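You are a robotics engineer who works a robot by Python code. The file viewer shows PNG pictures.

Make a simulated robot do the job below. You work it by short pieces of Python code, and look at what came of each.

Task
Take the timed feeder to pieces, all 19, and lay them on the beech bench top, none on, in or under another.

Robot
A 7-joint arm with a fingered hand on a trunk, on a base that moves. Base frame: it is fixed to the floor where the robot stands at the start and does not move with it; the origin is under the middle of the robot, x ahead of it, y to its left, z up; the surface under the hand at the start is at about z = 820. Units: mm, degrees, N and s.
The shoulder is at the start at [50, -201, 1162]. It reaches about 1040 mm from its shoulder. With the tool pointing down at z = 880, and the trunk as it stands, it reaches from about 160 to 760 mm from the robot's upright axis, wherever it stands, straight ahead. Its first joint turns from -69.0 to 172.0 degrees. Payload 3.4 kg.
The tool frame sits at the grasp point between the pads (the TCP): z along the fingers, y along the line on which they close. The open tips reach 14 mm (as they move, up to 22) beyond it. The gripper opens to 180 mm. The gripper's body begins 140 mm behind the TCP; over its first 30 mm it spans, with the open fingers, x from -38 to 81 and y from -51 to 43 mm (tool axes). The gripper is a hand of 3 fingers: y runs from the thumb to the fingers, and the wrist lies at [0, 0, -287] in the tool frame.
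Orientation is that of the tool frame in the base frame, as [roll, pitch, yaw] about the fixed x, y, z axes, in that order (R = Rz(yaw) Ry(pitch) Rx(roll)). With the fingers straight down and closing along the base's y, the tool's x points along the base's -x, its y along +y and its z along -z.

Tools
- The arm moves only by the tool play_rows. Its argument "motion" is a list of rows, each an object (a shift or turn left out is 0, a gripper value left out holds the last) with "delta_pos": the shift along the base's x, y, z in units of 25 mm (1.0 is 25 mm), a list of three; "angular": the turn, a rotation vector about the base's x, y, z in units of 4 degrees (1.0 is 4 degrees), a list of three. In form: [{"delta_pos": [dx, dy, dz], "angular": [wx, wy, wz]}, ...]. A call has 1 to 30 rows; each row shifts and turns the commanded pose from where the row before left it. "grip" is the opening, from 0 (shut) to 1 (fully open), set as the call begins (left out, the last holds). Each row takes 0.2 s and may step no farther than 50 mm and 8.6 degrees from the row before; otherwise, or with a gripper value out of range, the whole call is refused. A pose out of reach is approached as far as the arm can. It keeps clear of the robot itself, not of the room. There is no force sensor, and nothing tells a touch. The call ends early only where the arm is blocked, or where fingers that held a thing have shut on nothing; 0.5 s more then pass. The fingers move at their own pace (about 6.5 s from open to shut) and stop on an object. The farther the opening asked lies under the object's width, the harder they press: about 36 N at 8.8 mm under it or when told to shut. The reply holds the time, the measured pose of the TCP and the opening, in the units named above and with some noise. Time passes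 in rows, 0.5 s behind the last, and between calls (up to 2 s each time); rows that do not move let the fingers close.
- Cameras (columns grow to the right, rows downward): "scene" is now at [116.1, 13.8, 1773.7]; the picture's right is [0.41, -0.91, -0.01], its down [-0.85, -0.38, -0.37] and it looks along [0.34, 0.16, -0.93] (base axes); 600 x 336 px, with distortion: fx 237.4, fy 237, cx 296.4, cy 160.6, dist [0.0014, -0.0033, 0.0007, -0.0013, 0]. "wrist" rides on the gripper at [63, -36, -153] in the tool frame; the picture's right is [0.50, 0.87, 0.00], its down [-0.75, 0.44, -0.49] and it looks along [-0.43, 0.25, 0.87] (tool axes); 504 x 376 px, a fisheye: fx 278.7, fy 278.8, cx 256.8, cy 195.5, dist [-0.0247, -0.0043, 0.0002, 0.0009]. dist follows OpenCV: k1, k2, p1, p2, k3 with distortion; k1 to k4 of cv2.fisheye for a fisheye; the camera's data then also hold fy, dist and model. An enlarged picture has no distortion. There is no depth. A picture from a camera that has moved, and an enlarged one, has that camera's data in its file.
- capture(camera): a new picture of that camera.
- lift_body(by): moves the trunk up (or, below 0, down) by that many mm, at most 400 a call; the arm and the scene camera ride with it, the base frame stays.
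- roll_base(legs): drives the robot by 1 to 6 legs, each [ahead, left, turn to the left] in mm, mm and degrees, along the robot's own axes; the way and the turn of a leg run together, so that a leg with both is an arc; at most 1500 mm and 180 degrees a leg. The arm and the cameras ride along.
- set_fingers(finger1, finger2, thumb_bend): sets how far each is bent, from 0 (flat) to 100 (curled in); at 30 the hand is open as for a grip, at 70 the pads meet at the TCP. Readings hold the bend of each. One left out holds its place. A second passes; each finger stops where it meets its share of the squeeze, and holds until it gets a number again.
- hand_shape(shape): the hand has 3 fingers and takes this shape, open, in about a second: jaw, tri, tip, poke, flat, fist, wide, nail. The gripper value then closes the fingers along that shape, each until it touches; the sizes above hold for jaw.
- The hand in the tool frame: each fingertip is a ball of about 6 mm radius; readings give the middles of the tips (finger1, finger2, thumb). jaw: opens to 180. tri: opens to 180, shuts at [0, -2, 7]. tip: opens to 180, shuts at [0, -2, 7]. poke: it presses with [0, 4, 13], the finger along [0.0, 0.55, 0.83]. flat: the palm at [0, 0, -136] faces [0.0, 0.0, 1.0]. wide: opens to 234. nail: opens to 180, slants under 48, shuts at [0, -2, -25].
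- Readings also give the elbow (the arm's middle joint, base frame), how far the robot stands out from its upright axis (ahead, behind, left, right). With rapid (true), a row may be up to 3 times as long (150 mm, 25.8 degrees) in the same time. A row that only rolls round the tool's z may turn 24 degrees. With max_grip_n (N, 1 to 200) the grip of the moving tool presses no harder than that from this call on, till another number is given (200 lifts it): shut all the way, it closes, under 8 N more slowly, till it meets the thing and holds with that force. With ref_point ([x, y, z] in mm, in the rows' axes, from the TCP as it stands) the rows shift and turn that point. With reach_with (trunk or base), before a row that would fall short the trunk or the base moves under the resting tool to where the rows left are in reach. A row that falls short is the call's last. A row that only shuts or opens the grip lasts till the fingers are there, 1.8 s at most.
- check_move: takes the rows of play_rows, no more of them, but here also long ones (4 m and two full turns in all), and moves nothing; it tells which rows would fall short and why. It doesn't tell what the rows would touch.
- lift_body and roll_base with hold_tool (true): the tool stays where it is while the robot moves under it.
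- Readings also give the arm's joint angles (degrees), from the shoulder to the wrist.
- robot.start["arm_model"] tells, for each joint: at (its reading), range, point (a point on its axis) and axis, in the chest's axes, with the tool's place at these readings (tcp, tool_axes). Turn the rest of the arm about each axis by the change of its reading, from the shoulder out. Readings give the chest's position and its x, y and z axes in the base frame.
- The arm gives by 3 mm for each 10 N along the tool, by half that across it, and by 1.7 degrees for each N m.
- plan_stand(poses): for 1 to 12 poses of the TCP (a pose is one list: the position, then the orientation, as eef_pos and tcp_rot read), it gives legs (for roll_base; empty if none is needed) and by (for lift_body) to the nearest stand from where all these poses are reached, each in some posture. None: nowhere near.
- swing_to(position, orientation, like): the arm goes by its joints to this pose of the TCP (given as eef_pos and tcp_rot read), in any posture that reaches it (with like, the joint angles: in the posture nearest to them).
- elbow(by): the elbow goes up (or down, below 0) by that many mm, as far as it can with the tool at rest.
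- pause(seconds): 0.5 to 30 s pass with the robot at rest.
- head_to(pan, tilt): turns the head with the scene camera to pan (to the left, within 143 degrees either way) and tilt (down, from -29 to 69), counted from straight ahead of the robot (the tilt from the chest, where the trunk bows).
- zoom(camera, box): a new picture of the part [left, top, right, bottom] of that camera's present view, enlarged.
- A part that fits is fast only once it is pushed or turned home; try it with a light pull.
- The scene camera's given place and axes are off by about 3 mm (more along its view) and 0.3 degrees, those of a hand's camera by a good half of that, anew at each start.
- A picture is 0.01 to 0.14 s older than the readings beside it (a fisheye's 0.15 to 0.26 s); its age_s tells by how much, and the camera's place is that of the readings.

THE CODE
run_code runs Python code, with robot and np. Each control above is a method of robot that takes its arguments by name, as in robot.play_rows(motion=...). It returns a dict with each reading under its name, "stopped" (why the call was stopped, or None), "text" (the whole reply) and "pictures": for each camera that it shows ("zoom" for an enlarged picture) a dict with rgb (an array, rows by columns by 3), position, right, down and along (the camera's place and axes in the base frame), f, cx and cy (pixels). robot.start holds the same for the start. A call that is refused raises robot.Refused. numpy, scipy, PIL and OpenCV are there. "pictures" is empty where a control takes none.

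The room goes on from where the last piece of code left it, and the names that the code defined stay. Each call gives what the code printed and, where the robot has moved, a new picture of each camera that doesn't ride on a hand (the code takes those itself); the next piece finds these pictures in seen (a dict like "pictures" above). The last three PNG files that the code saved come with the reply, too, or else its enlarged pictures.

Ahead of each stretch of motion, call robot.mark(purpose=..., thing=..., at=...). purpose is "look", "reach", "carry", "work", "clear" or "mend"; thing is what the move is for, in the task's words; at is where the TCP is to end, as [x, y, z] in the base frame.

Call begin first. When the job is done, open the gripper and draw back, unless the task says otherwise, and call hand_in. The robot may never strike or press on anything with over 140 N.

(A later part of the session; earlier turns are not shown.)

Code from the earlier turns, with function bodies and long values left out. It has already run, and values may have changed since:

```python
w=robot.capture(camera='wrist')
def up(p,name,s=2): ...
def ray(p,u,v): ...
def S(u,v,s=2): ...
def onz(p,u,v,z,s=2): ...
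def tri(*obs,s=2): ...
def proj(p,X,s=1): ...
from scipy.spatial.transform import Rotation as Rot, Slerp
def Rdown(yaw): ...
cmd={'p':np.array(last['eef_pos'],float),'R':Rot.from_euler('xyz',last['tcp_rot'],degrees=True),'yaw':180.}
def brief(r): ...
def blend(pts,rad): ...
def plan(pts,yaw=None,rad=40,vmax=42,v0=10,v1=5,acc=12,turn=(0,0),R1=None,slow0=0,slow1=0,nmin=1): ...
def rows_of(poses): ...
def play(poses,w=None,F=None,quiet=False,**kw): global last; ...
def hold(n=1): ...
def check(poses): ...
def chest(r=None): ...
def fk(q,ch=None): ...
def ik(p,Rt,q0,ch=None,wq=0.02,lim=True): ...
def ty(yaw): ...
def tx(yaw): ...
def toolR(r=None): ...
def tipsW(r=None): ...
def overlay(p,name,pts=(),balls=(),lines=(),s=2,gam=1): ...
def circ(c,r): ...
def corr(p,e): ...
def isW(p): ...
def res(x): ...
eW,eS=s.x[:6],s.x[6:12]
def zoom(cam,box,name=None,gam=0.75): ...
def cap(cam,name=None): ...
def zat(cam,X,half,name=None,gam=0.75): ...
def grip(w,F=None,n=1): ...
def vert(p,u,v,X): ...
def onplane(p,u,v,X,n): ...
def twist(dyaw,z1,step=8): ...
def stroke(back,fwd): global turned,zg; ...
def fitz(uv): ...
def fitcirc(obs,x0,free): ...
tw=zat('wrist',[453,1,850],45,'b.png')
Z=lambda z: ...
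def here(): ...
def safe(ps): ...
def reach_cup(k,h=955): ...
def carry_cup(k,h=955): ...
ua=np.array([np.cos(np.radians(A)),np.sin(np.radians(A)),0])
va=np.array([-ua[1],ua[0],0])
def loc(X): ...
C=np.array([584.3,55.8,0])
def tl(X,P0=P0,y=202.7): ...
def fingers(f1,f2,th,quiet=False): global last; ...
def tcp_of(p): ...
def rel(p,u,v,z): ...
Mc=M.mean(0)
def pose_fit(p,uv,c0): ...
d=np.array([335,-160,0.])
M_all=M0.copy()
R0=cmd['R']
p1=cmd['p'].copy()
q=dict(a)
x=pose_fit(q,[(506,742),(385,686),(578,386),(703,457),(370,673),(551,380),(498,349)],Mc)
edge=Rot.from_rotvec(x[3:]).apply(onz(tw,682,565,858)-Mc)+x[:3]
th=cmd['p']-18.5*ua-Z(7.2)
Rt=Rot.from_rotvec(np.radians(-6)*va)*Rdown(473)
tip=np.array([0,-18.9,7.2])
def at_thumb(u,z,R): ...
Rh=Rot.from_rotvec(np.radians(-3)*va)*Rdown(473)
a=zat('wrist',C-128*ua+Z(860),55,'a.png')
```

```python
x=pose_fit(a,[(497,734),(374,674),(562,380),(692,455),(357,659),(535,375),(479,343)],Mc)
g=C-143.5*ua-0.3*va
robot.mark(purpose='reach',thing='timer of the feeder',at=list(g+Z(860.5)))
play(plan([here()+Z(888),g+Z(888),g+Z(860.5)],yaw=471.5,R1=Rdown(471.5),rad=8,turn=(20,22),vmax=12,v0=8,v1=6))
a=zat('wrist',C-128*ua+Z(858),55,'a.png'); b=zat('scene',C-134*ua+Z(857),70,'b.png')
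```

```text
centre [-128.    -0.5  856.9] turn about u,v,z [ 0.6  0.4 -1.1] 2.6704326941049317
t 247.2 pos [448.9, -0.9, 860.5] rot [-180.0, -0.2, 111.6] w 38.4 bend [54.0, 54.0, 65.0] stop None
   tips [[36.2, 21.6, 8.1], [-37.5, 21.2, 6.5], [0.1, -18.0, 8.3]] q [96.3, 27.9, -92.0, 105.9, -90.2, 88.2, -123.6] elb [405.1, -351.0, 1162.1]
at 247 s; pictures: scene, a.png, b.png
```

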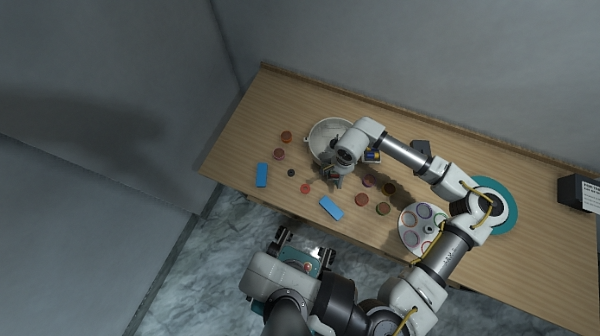

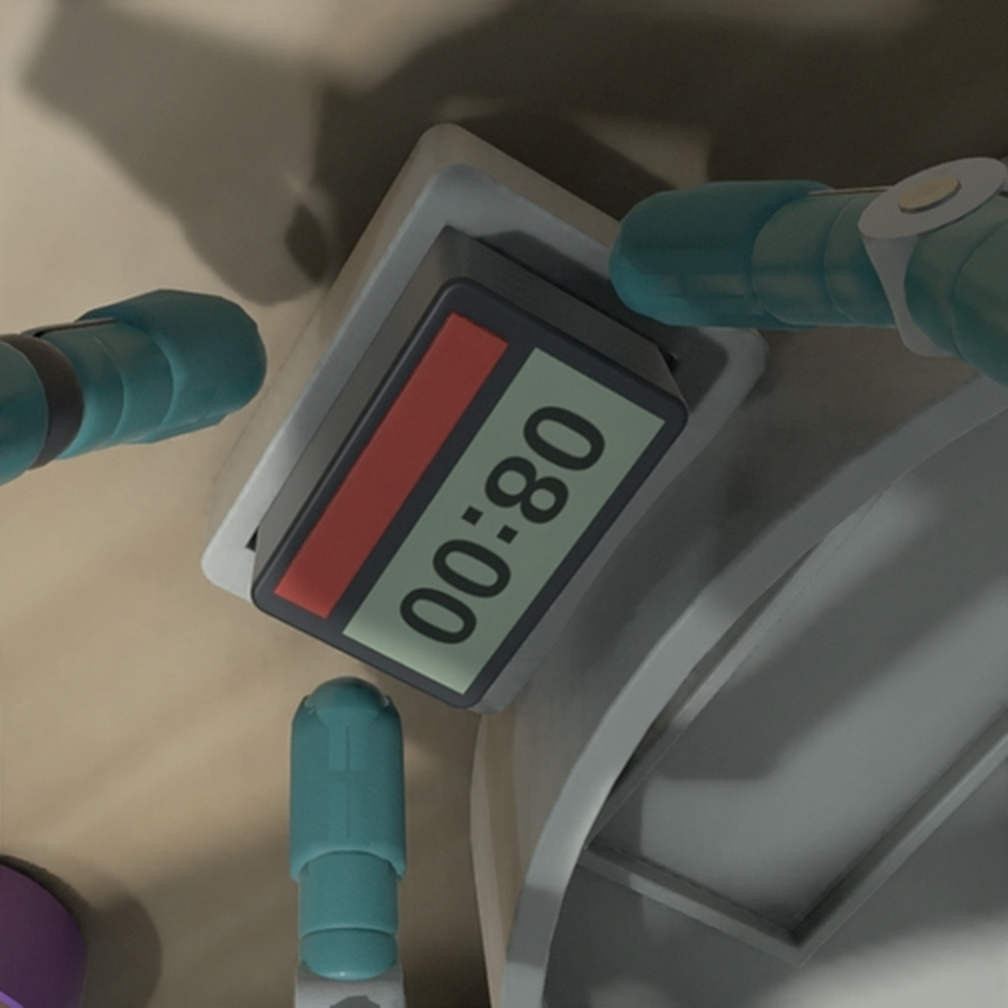

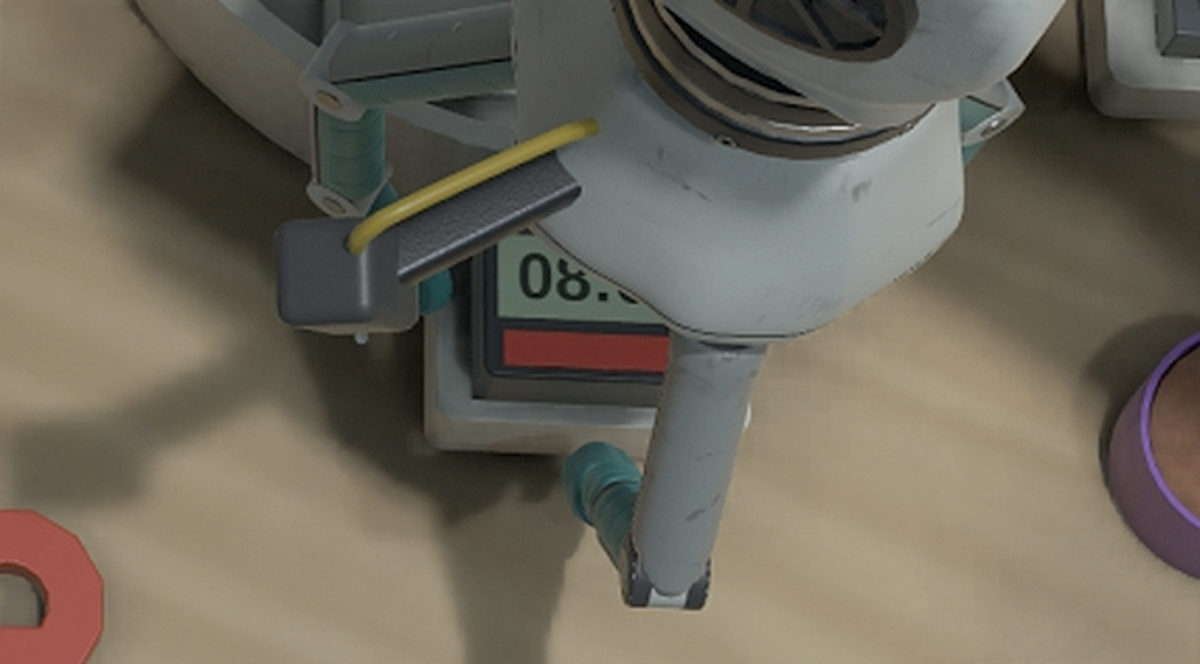

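```python
w0=robot.start; Wp=w['pictures']['wrist']
At=toolR(w0).T@np.array([Wp['right'],Wp['down'],Wp['along']]).T
def totool(p,X):
    B=np.array([p['right'],p['down'],p['along']]).T
    return np.array([63,-36.3,-153.])+At@(eW[:3]+B.T@(np.array(X)-p['position']))
x=pose_fit(a,[(462,694),(342,631),(535,348),(664,422),(326,619),(508,344),(452,312)],Mc)
for uv in [(682,565),(330,570),(500,350),(450,797)]:
    print(totool(a,Rot.from_rotvec(x[3:]).apply(onz(tw,*uv,858)-Mc)+x[:3]))
print([totool(a,onz(a,*uv,x[2]+1)) for uv in [(345,445),(572,340),(360,658)]], totool(a,onz(a,205,357,a['position'][2]-160)))
```

```text
centre [-129.3    0.2  852.9] turn about u,v,z [ 0.2  1.  -1.3] 3.437874828093527
[-5.8  0.3  7.9]
[-5.3 34.4  8.5]
[-28.8  22.4   8.2]
[21.3 17.8  8.3]
[array([-2.3, -0.8,  7.2]), array([22.4, 15.3,  7.3]), array([-27.5,  16.3,   7. ])] [ -0.3 -20.7   6.1]
at 247 s; pictures: none, as the robot has not moved
```

```python
fingers(57.6,57.6,69.2)
last=robot.set_fingers(finger1=64,finger2=64); brief(last)
a0=zat('wrist',C-128*ua+Z(858),55,'c.png')
robot.mark(purpose='carry',thing='timer of the feeder',at=list(d+Z(850)))
play(plan([g+Z(872)],vmax=4,v0=4,v1=4))
a=zat('wrist',C-128*ua+Z(866),55,'a.png'); b=zat('scene',C-134*ua+Z(857),70,'b.png')
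```

```text
t 248.1 pos [450.9, -2.2, 859.9] rot [-180.0, -0.2, 111.5] w 26.1 bend [57.0, 57.0, 69.0] stop None
   tips [[31.5, 17.7, 7.9], [-31.4, 18.1, 7.0], [-0.3, -8.1, 8.3]] q [96.3, 27.9, -92.0, 105.8, -90.2, 88.2, -123.7] elb [405.1, -351.0, 1162.1]
t 249.3 pos [452.1, -0.3, 862.4] rot [179.8, -0.1, 111.4] w 21.3 bend [59.0, 58.0, 68.0] stop None
   tips [[27.7, 14.5, 10.1], [-30.0, 15.2, 9.9], [-0.4, -9.2, 7.5]] q [96.4, 27.9, -91.9, 105.8, -90.3, 88.1, -123.6] elb [405.1, -351.0, 1162.1]
t 250.5 pos [450.4, -2.7, 871.6] rot [-179.8, -0.1, 111.5] w 21.0 bend [59.0, 58.0, 68.0] stop None
   tips [[28.5, 12.9, 9.4], [-30.0, 15.2, 9.9], [-0.4, -9.2, 7.5]] q [97.1, 28.0, -91.4, 105.9, -89.3, 89.0, -123.7] elb [405.1, -357.3, 1167.5]
at 251 s; pictures: scene, c.png, a.png, b.png
```

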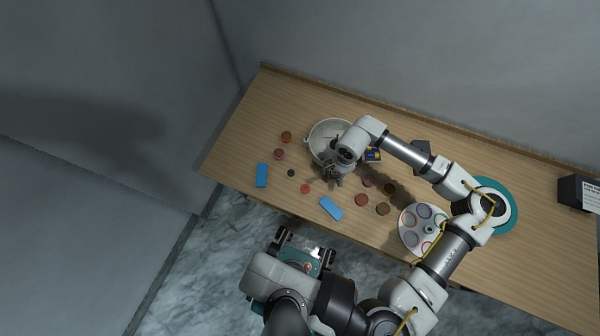

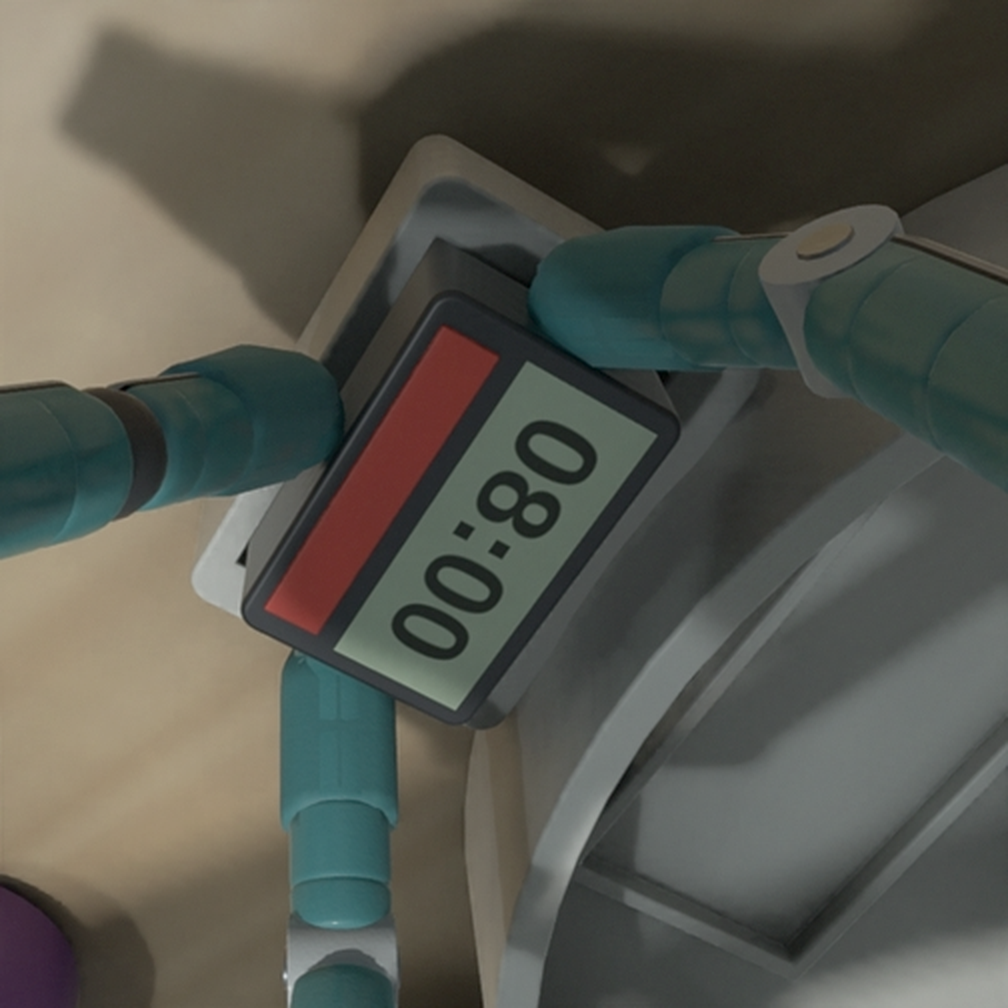

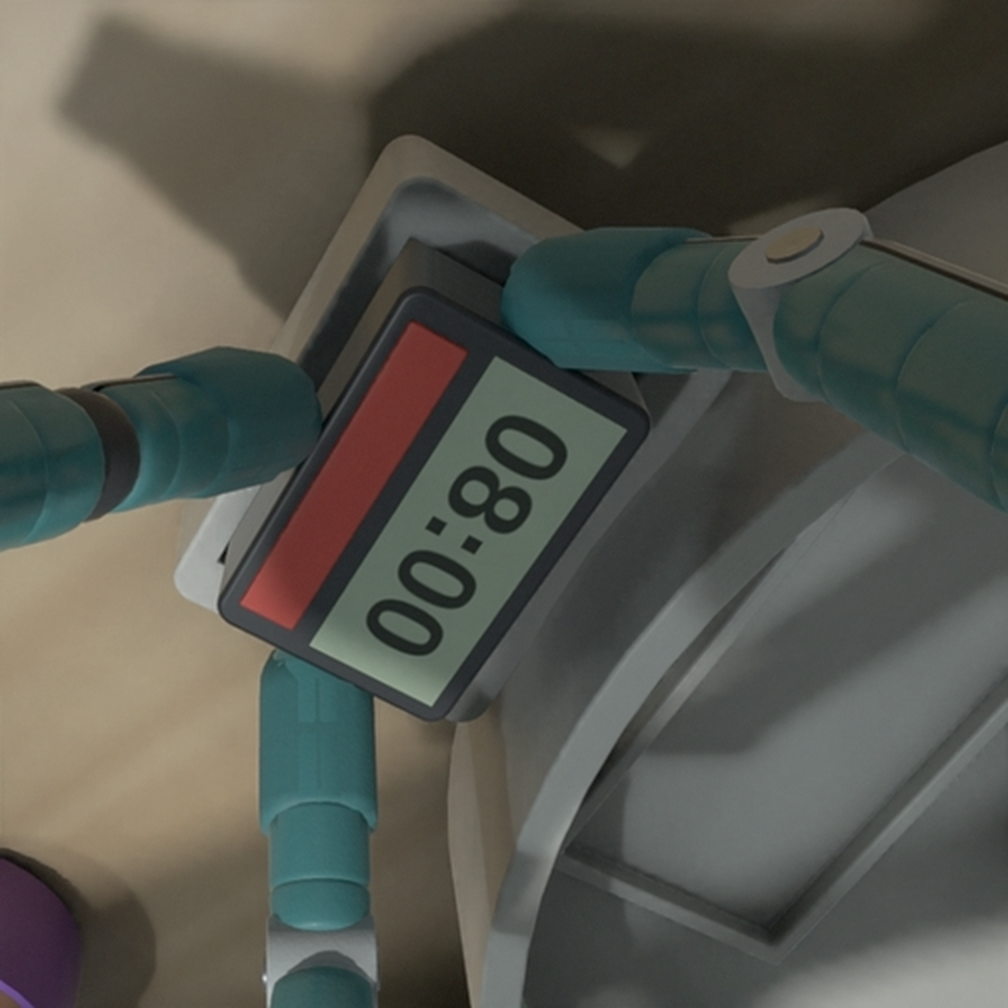

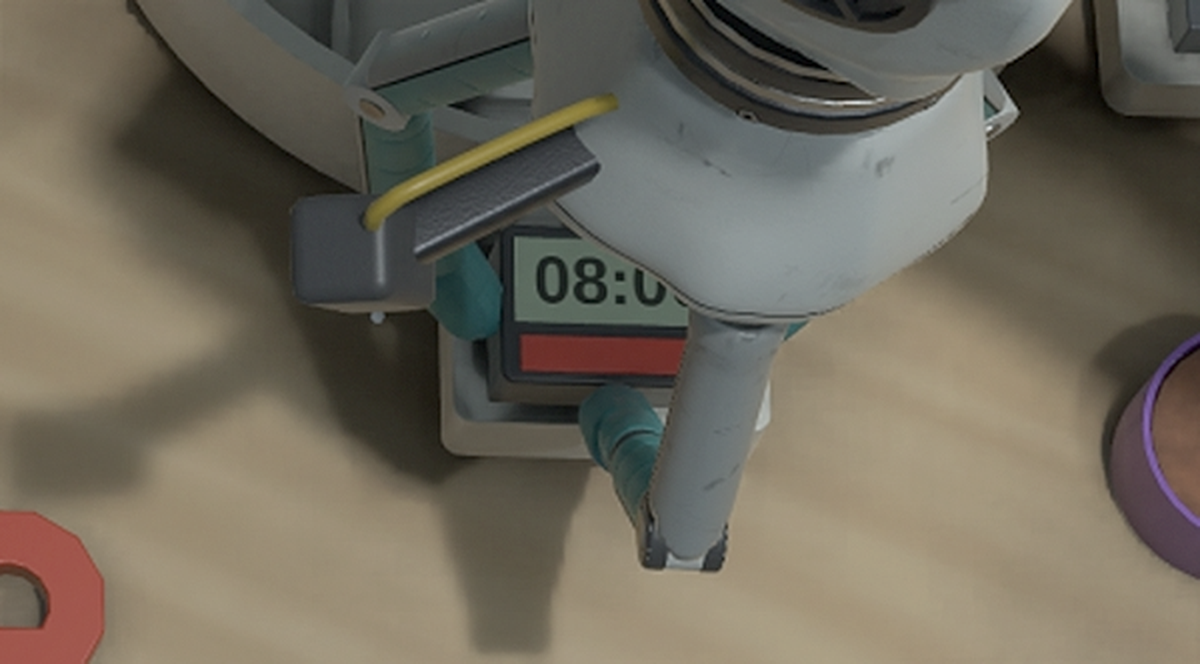

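```python
M0=M_all*0.96
x0=pose_fit(a0,[(456,710),(333,649),(526,362),(658,434),(317,635),(499,357),(443,325)],Mc)
x=pose_fit(a,[(431,707),(309,643),(494,357),(628,428),(293,630),(467,352),(410,321)],Mc)
print(loc(tcp_of(a0)),loc(tcp_of(a)))
k=zoom('wrist',[270,105,350,185],'a.png',gam=.5); k=zoom('wrist',[230,160,300,230],'b.png',gam=.5); b=zat('scene',C+Z(857),130,'c.png')
```

```text
centre [-132.4    1.9  862.2] turn about u,v,z [ 0.5  1.6 -1.1] 2.4826150092137595
centre [-134.9    0.4  868.9] turn about u,v,z [ 0.6  0.1 -0.2] 3.480493467909696
[-145.1   -0.8  862.3] [-145.1   -1.7  871.4]
at 251 s; pictures: a.png, b.png, c.png
```

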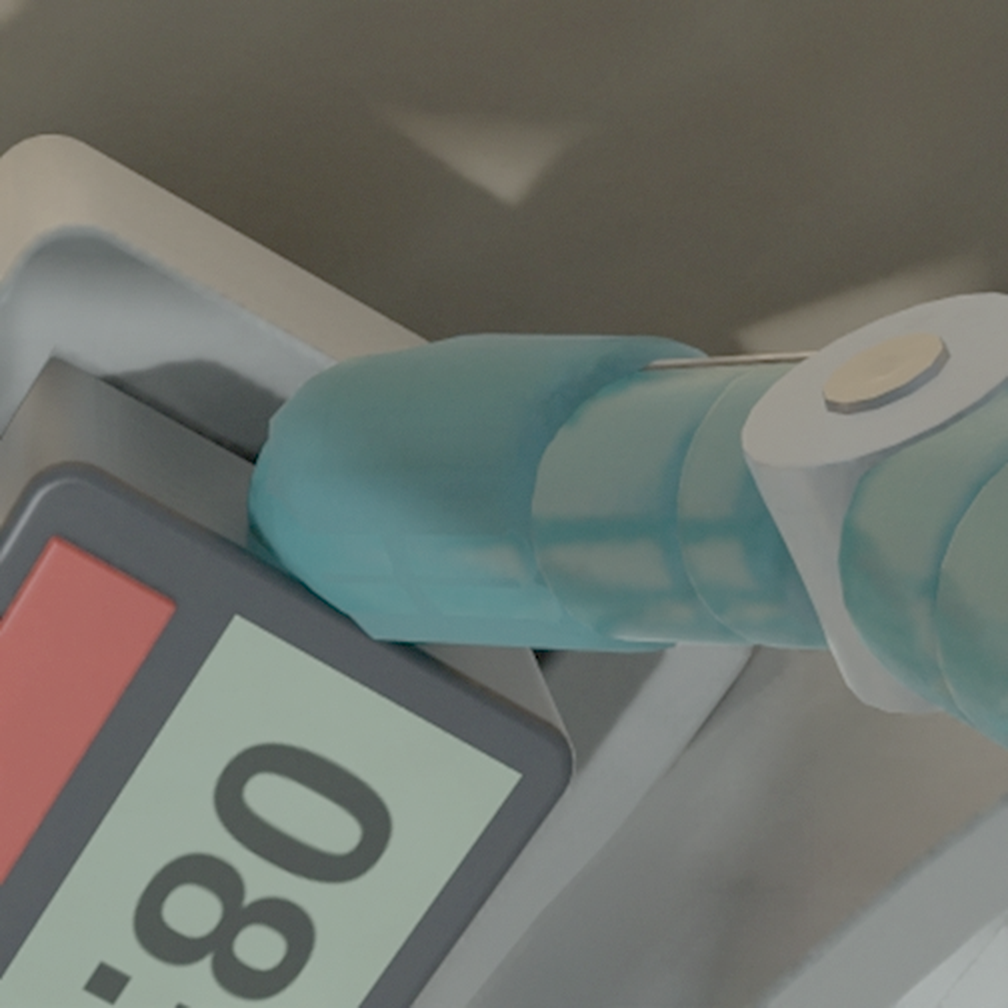

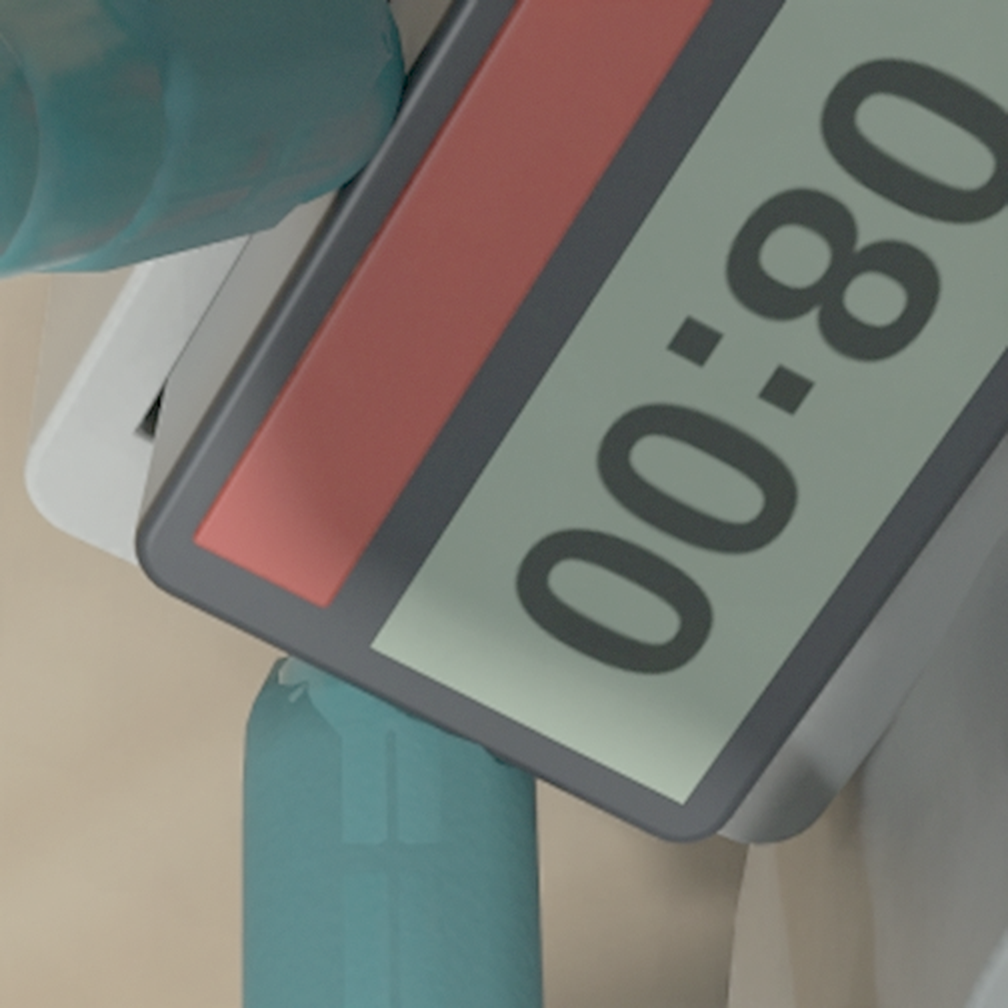

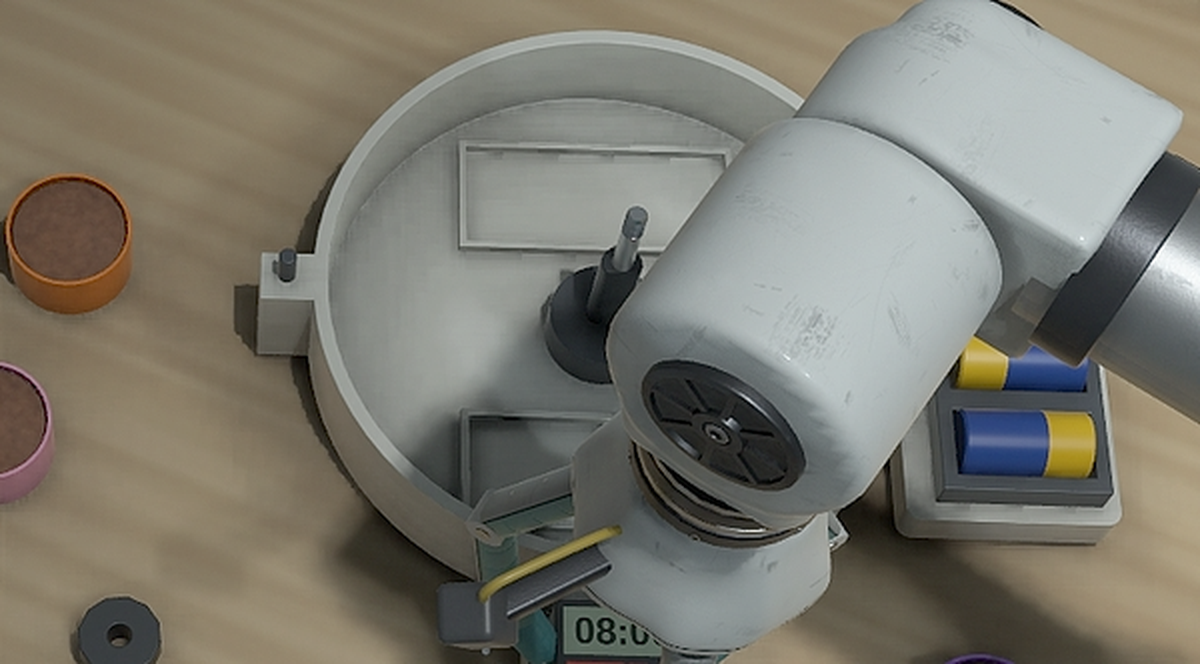

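```python
robot.mark(purpose='work',thing='timer of the feeder',at=list(g+Z(874)))
R0=cmd['R'];y0=cmd['yaw']
play([(g+du*ua+dv*va+Z(z),R0,y0) for du,dv,z in [(0,0,868),(0.3,.5,866),(1.5,1,866),(2.2,1,867),(0.8,1,868),(2.2,1,869.5),(0.8,1,871),(1.5,1,872.5)]])
a=zat('wrist',C-128*ua+Z(866),55,'a.png'); b=zat('scene',C-134*ua+Z(857),70,'b.png'); k=zoom('wrist',[270,105,350,185],'c.png',gam=.5)
```

```text
t 252.7 pos [452.7, -0.6, 874.0] rot [-179.8, -0.2, 111.5] w 21.2 bend [59.0, 58.0, 68.0] stop None
   tips [[28.5, 12.9, 9.4], [-29.8, 13.7, 9.9], [0.0, -10.0, 7.5]] q [97.1, 27.8, -91.2, 105.6, -89.1, 89.2, -123.7] elb [404.9, -350.3, 1168.2]
at 253 s; pictures: scene, a.png, b.png, c.png
```

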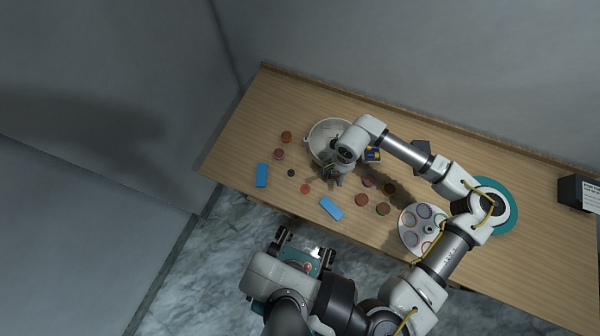

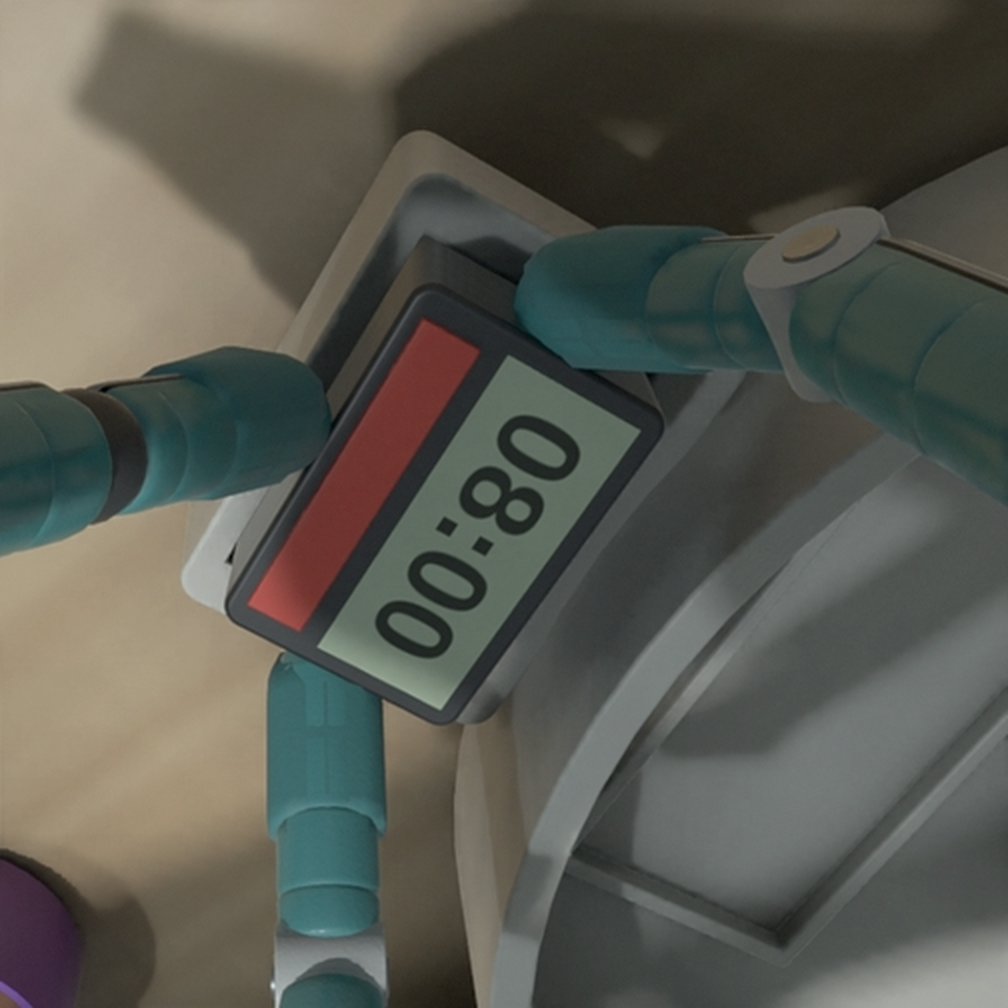

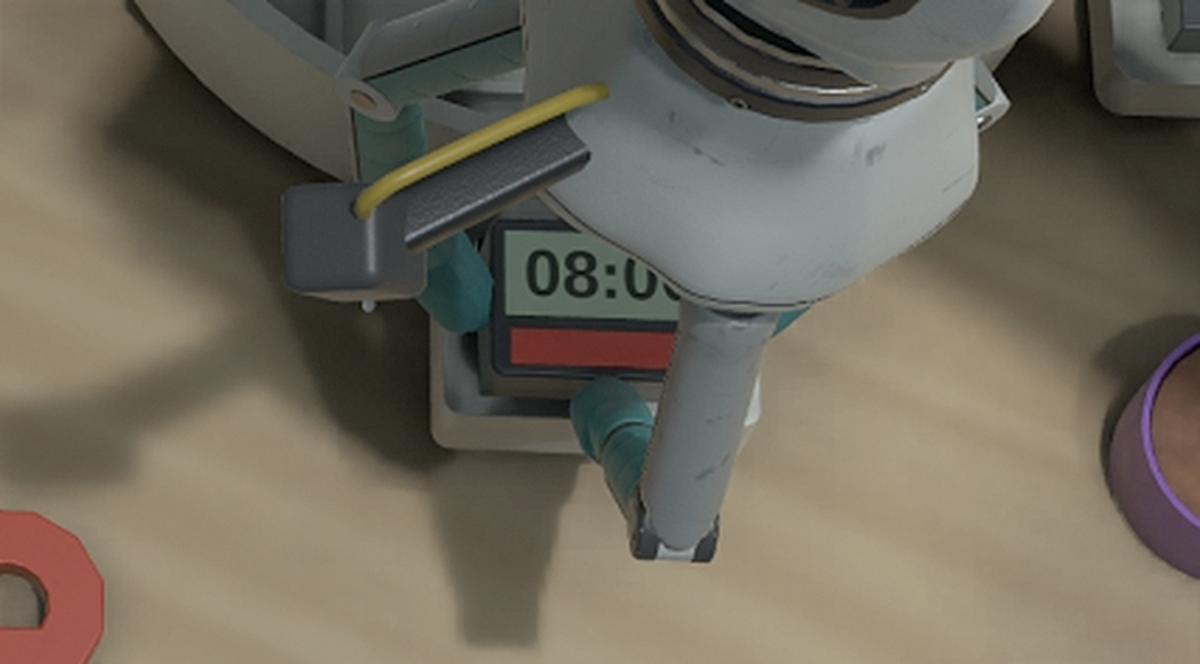

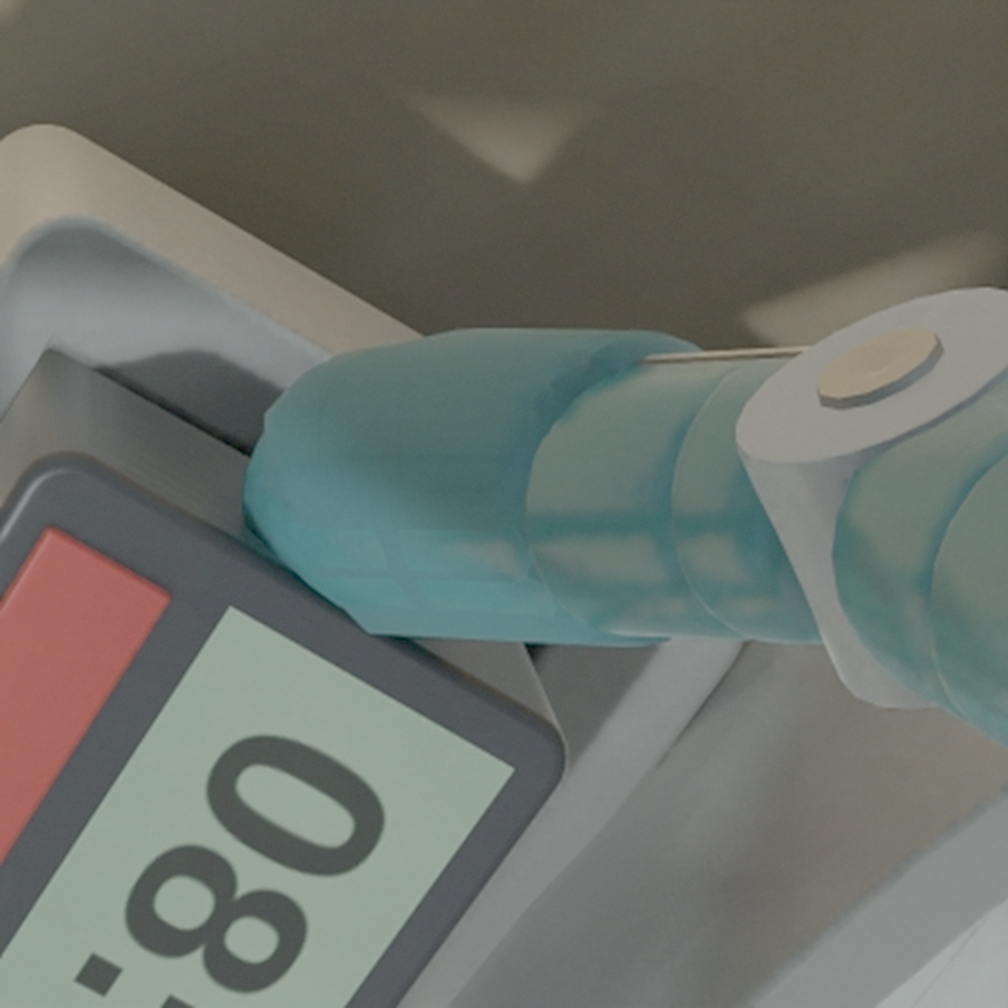

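```python
g=cmd['p']*[1,1,0]; ur=-ty(y0)*-1
def rock(seq):
    out=[]
    for ang,z in seq:
        p=g+Z(z); piv=p+15*ur-Z(23); Q=Rot.from_rotvec(np.radians(ang)*ur)
        out.append((piv+Q.apply(p-piv),Q*R0,y0))
    return out
print(ur)
robot.mark(purpose='work',thing='timer of the feeder',at=list(g+Z(875)))
play(safe(rock([(3,872),(5,872),(5,872),(1,872),(-3,872),(-5,872),(-5,872),(-1,872),(3,872),(5,872),(5,872),(2,872),(0,872)])))
a=zat('wrist',C-128*ua+Z(866),55,'a.png'); b=zat('scene',C-134*ua+Z(857),70,'b.png'); k=zoom('wrist',[270,105,350,185],'c.png',gam=.5)
```

```text
[0.9 0.4 0. ]
t 255.8 pos [451.5, -0.3, 873.4] rot [179.9, -0.2, 111.6] w 21.1 bend [59.0, 58.0, 68.0] stop None
   tips [[28.3, 11.4, 9.6], [-29.6, 13.2, 10.5], [0.0, -10.0, 7.5]] q [97.3, 28.0, -91.4, 105.9, -89.2, 88.7, -123.7] elb [404.0, -352.7, 1170.2]
at 256 s; pictures: scene, a.png, b.png, c.png
```

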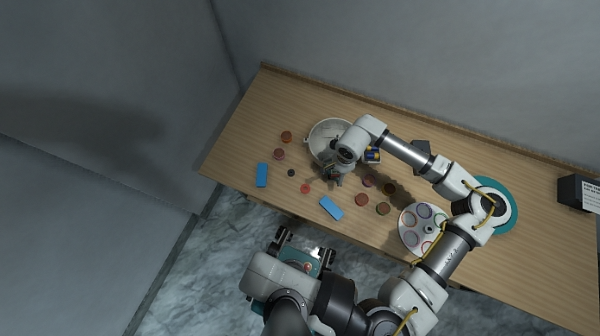

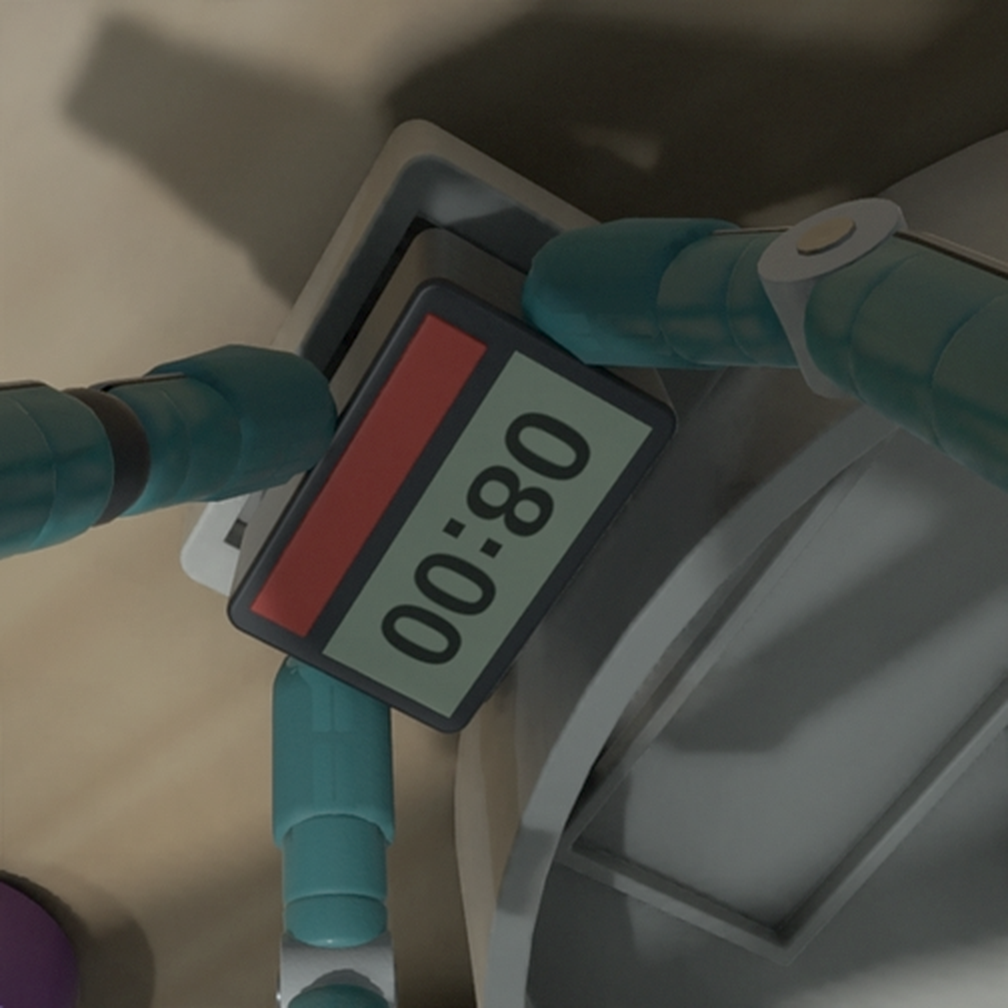

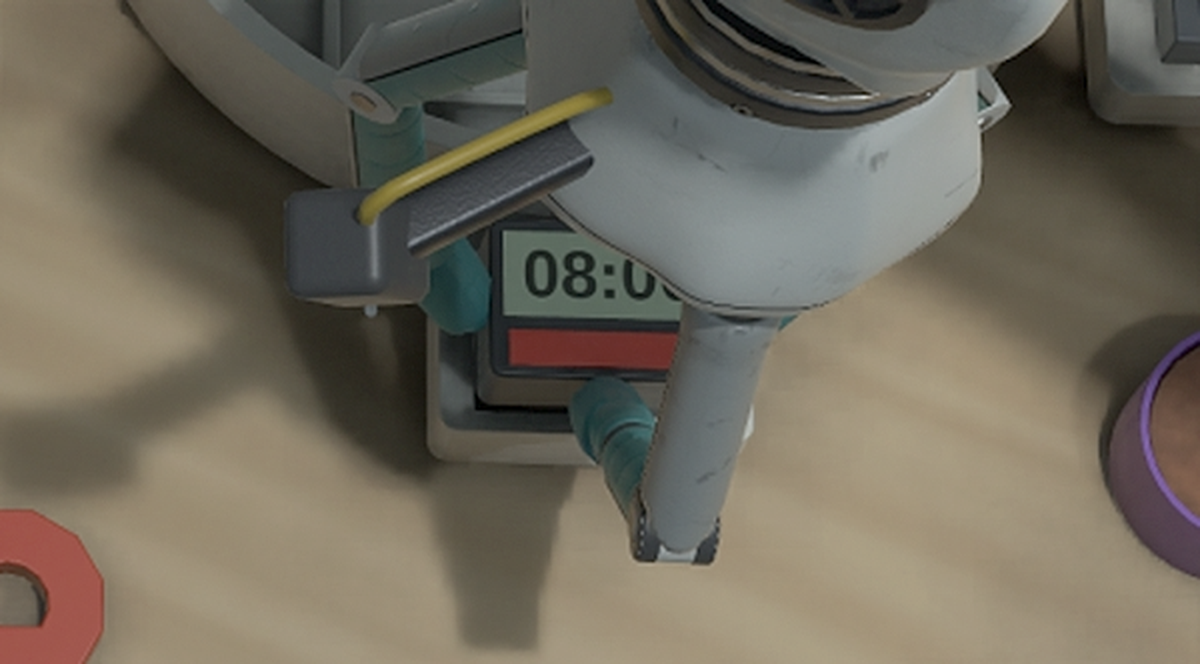

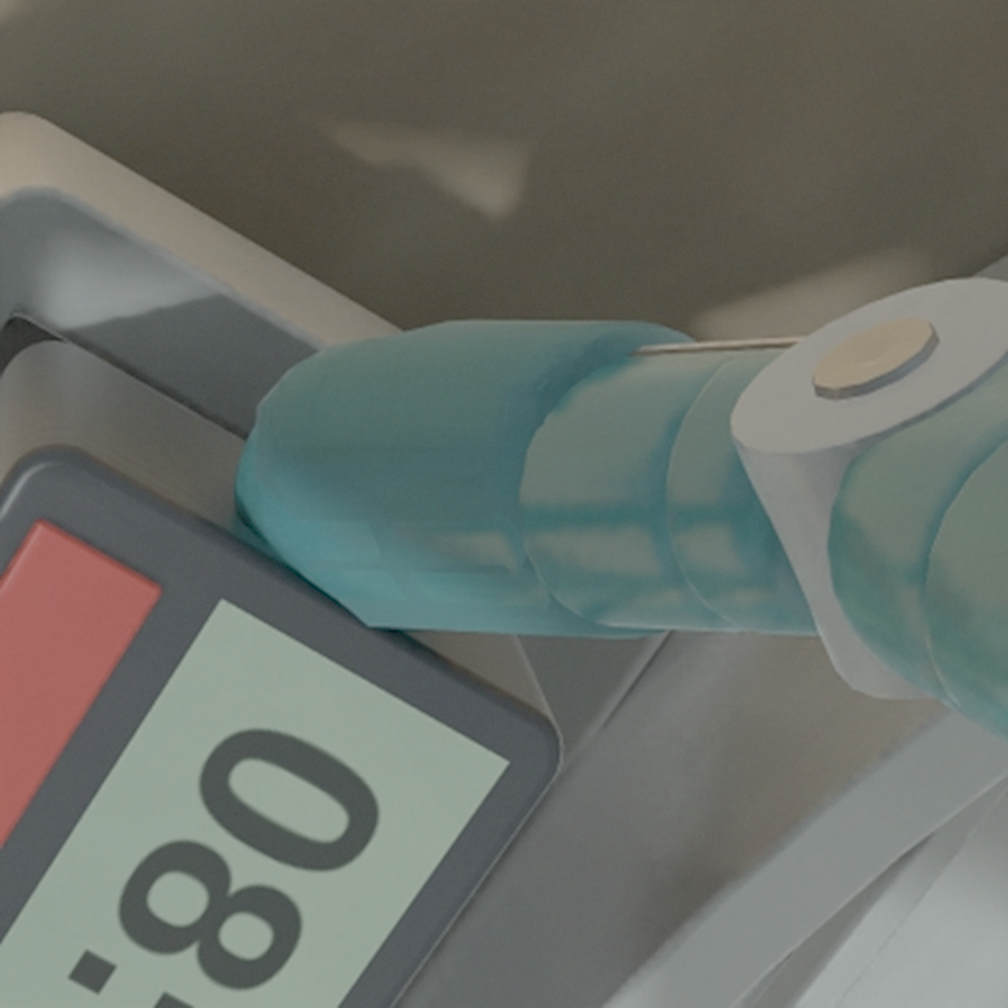

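```python
robot.mark(purpose='carry',thing='timer of the feeder',at=list(d+Z(848)))
play(plan([g+Z(905)],v0=5,slow0=8,vmax=12,v1=10))
a=zat('wrist',C-128*ua+Z(895),60,'a.png'); b=zat('scene',C-134*ua+Z(870),70,'b.png')
```

```text
t 257.0 pos [451.0, 0.8, 907.4] rot [179.8, -0.1, 111.6] w 21.1 bend [59.0, 58.0, 68.0] stop None
   tips [[28.3, 11.4, 9.6], [-29.6, 13.2, 10.5], [0.0, -10.0, 7.5]] q [99.6, 28.0, -89.4, 105.9, -86.5, 91.1, -123.7] elb [404.0, -353.8, 1184.3]
at 257 s; pictures: scene, a.png, b.png
```

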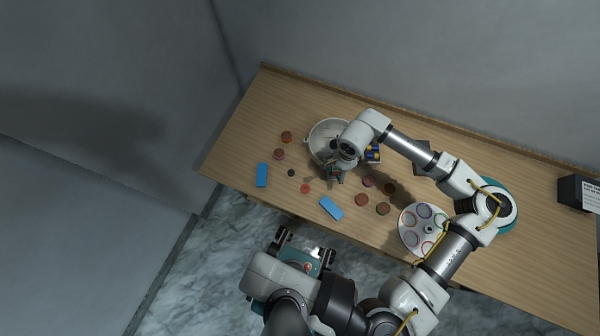

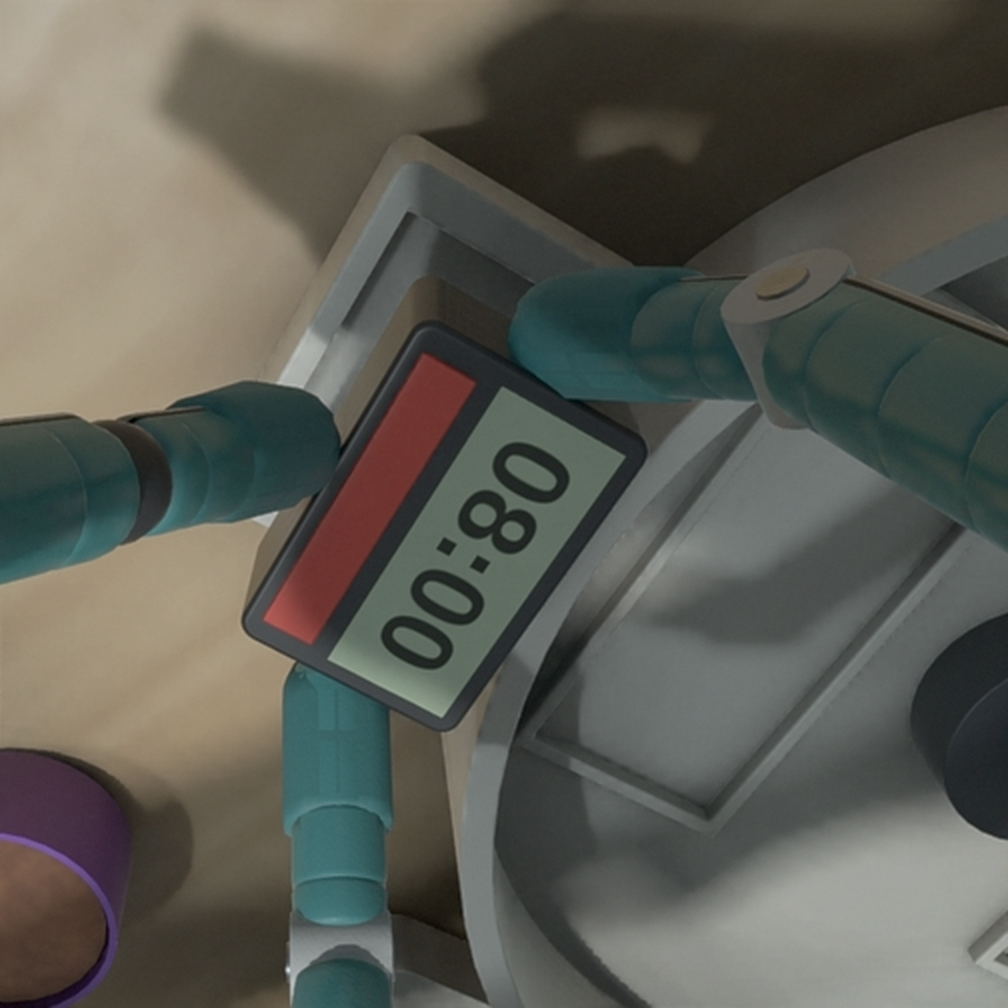

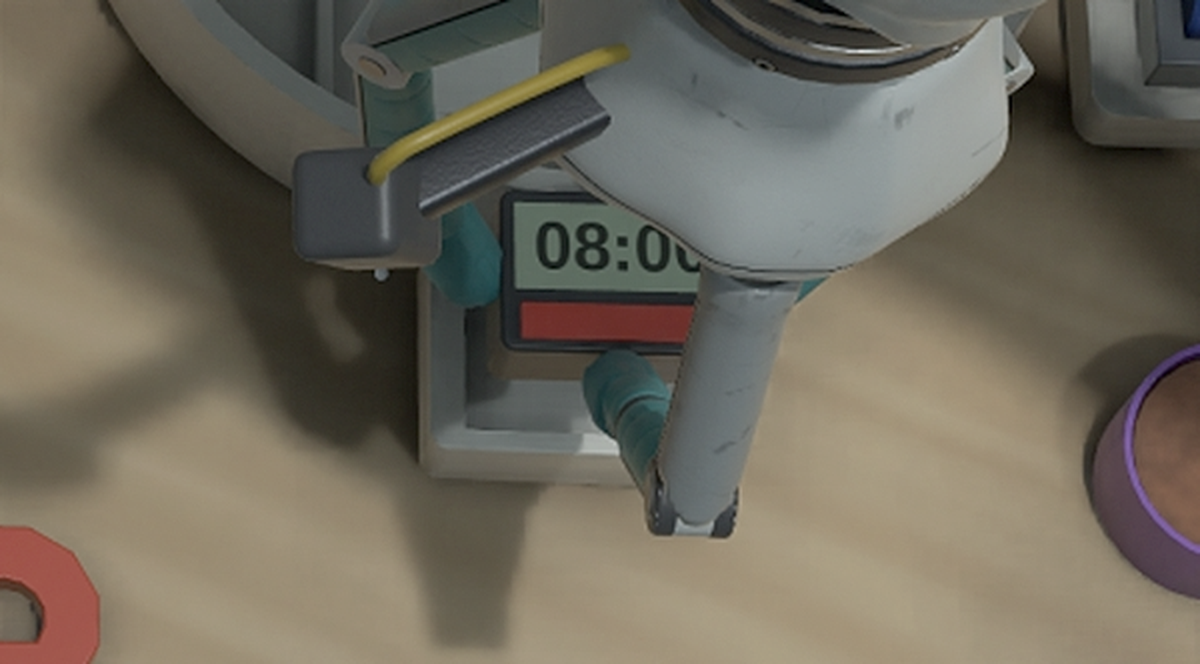

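```python
x=pose_fit(a,[(442,718),(328,659),(502,386),(626,453),(312,646),(477,381),(424,352)],Mc)
X=onz(a,428,321,x[2]-1); Xb=vert(a,427,277,X); print(totool(a,X),totool(a,Xb))
Xs=onz(b,540,352,x[2]+2); print(Xs,vert(b,528,380,Xs))
zp=820+totool(a,Xb)[2]-1.5; print(zp)
assert 838<zp<850
d=np.array([322,-170,0.])
robot.mark(purpose='carry',thing='timer of the feeder',at=list(d+Z(zp)))
play(safe(plan([d+Z(905),d+Z(zp)],yaw=425,rad=38,turn=(0,20),vmax=32,acc=8,slow1=8,v1=3.5)))
a=zat('wrist',d+Z(835),60,'a.png'); cb=zat('scene',[657,-85,855],90,'b.png'); c=cap('wrist','c.png')
```

```text
centre [-135.     1.5  903.9] turn about u,v,z [-1.4  0.3 -0.7] 2.7197511464374884
[22.8 -6.   2.9] [23.3 -5.4 20.5]
[438.7  13.7 905.9] [438.7  13.7 888. ]
839.0391359005774
t 260.3 pos [319.3, -172.9, 843.3] rot [179.9, 0.1, 65.2] w 19.5 bend [59.0, 58.0, 70.0] stop None
   tips [[28.5, 10.6, 10.6], [-29.8, 13.1, 8.8], [-0.6, -8.5, 8.3]] q [94.7, 60.4, -94.4, 136.7, -94.5, 87.0, -78.7] elb [269.7, -518.0, 1154.7]
at 260 s; pictures: scene, a.png, b.png, c.png
```

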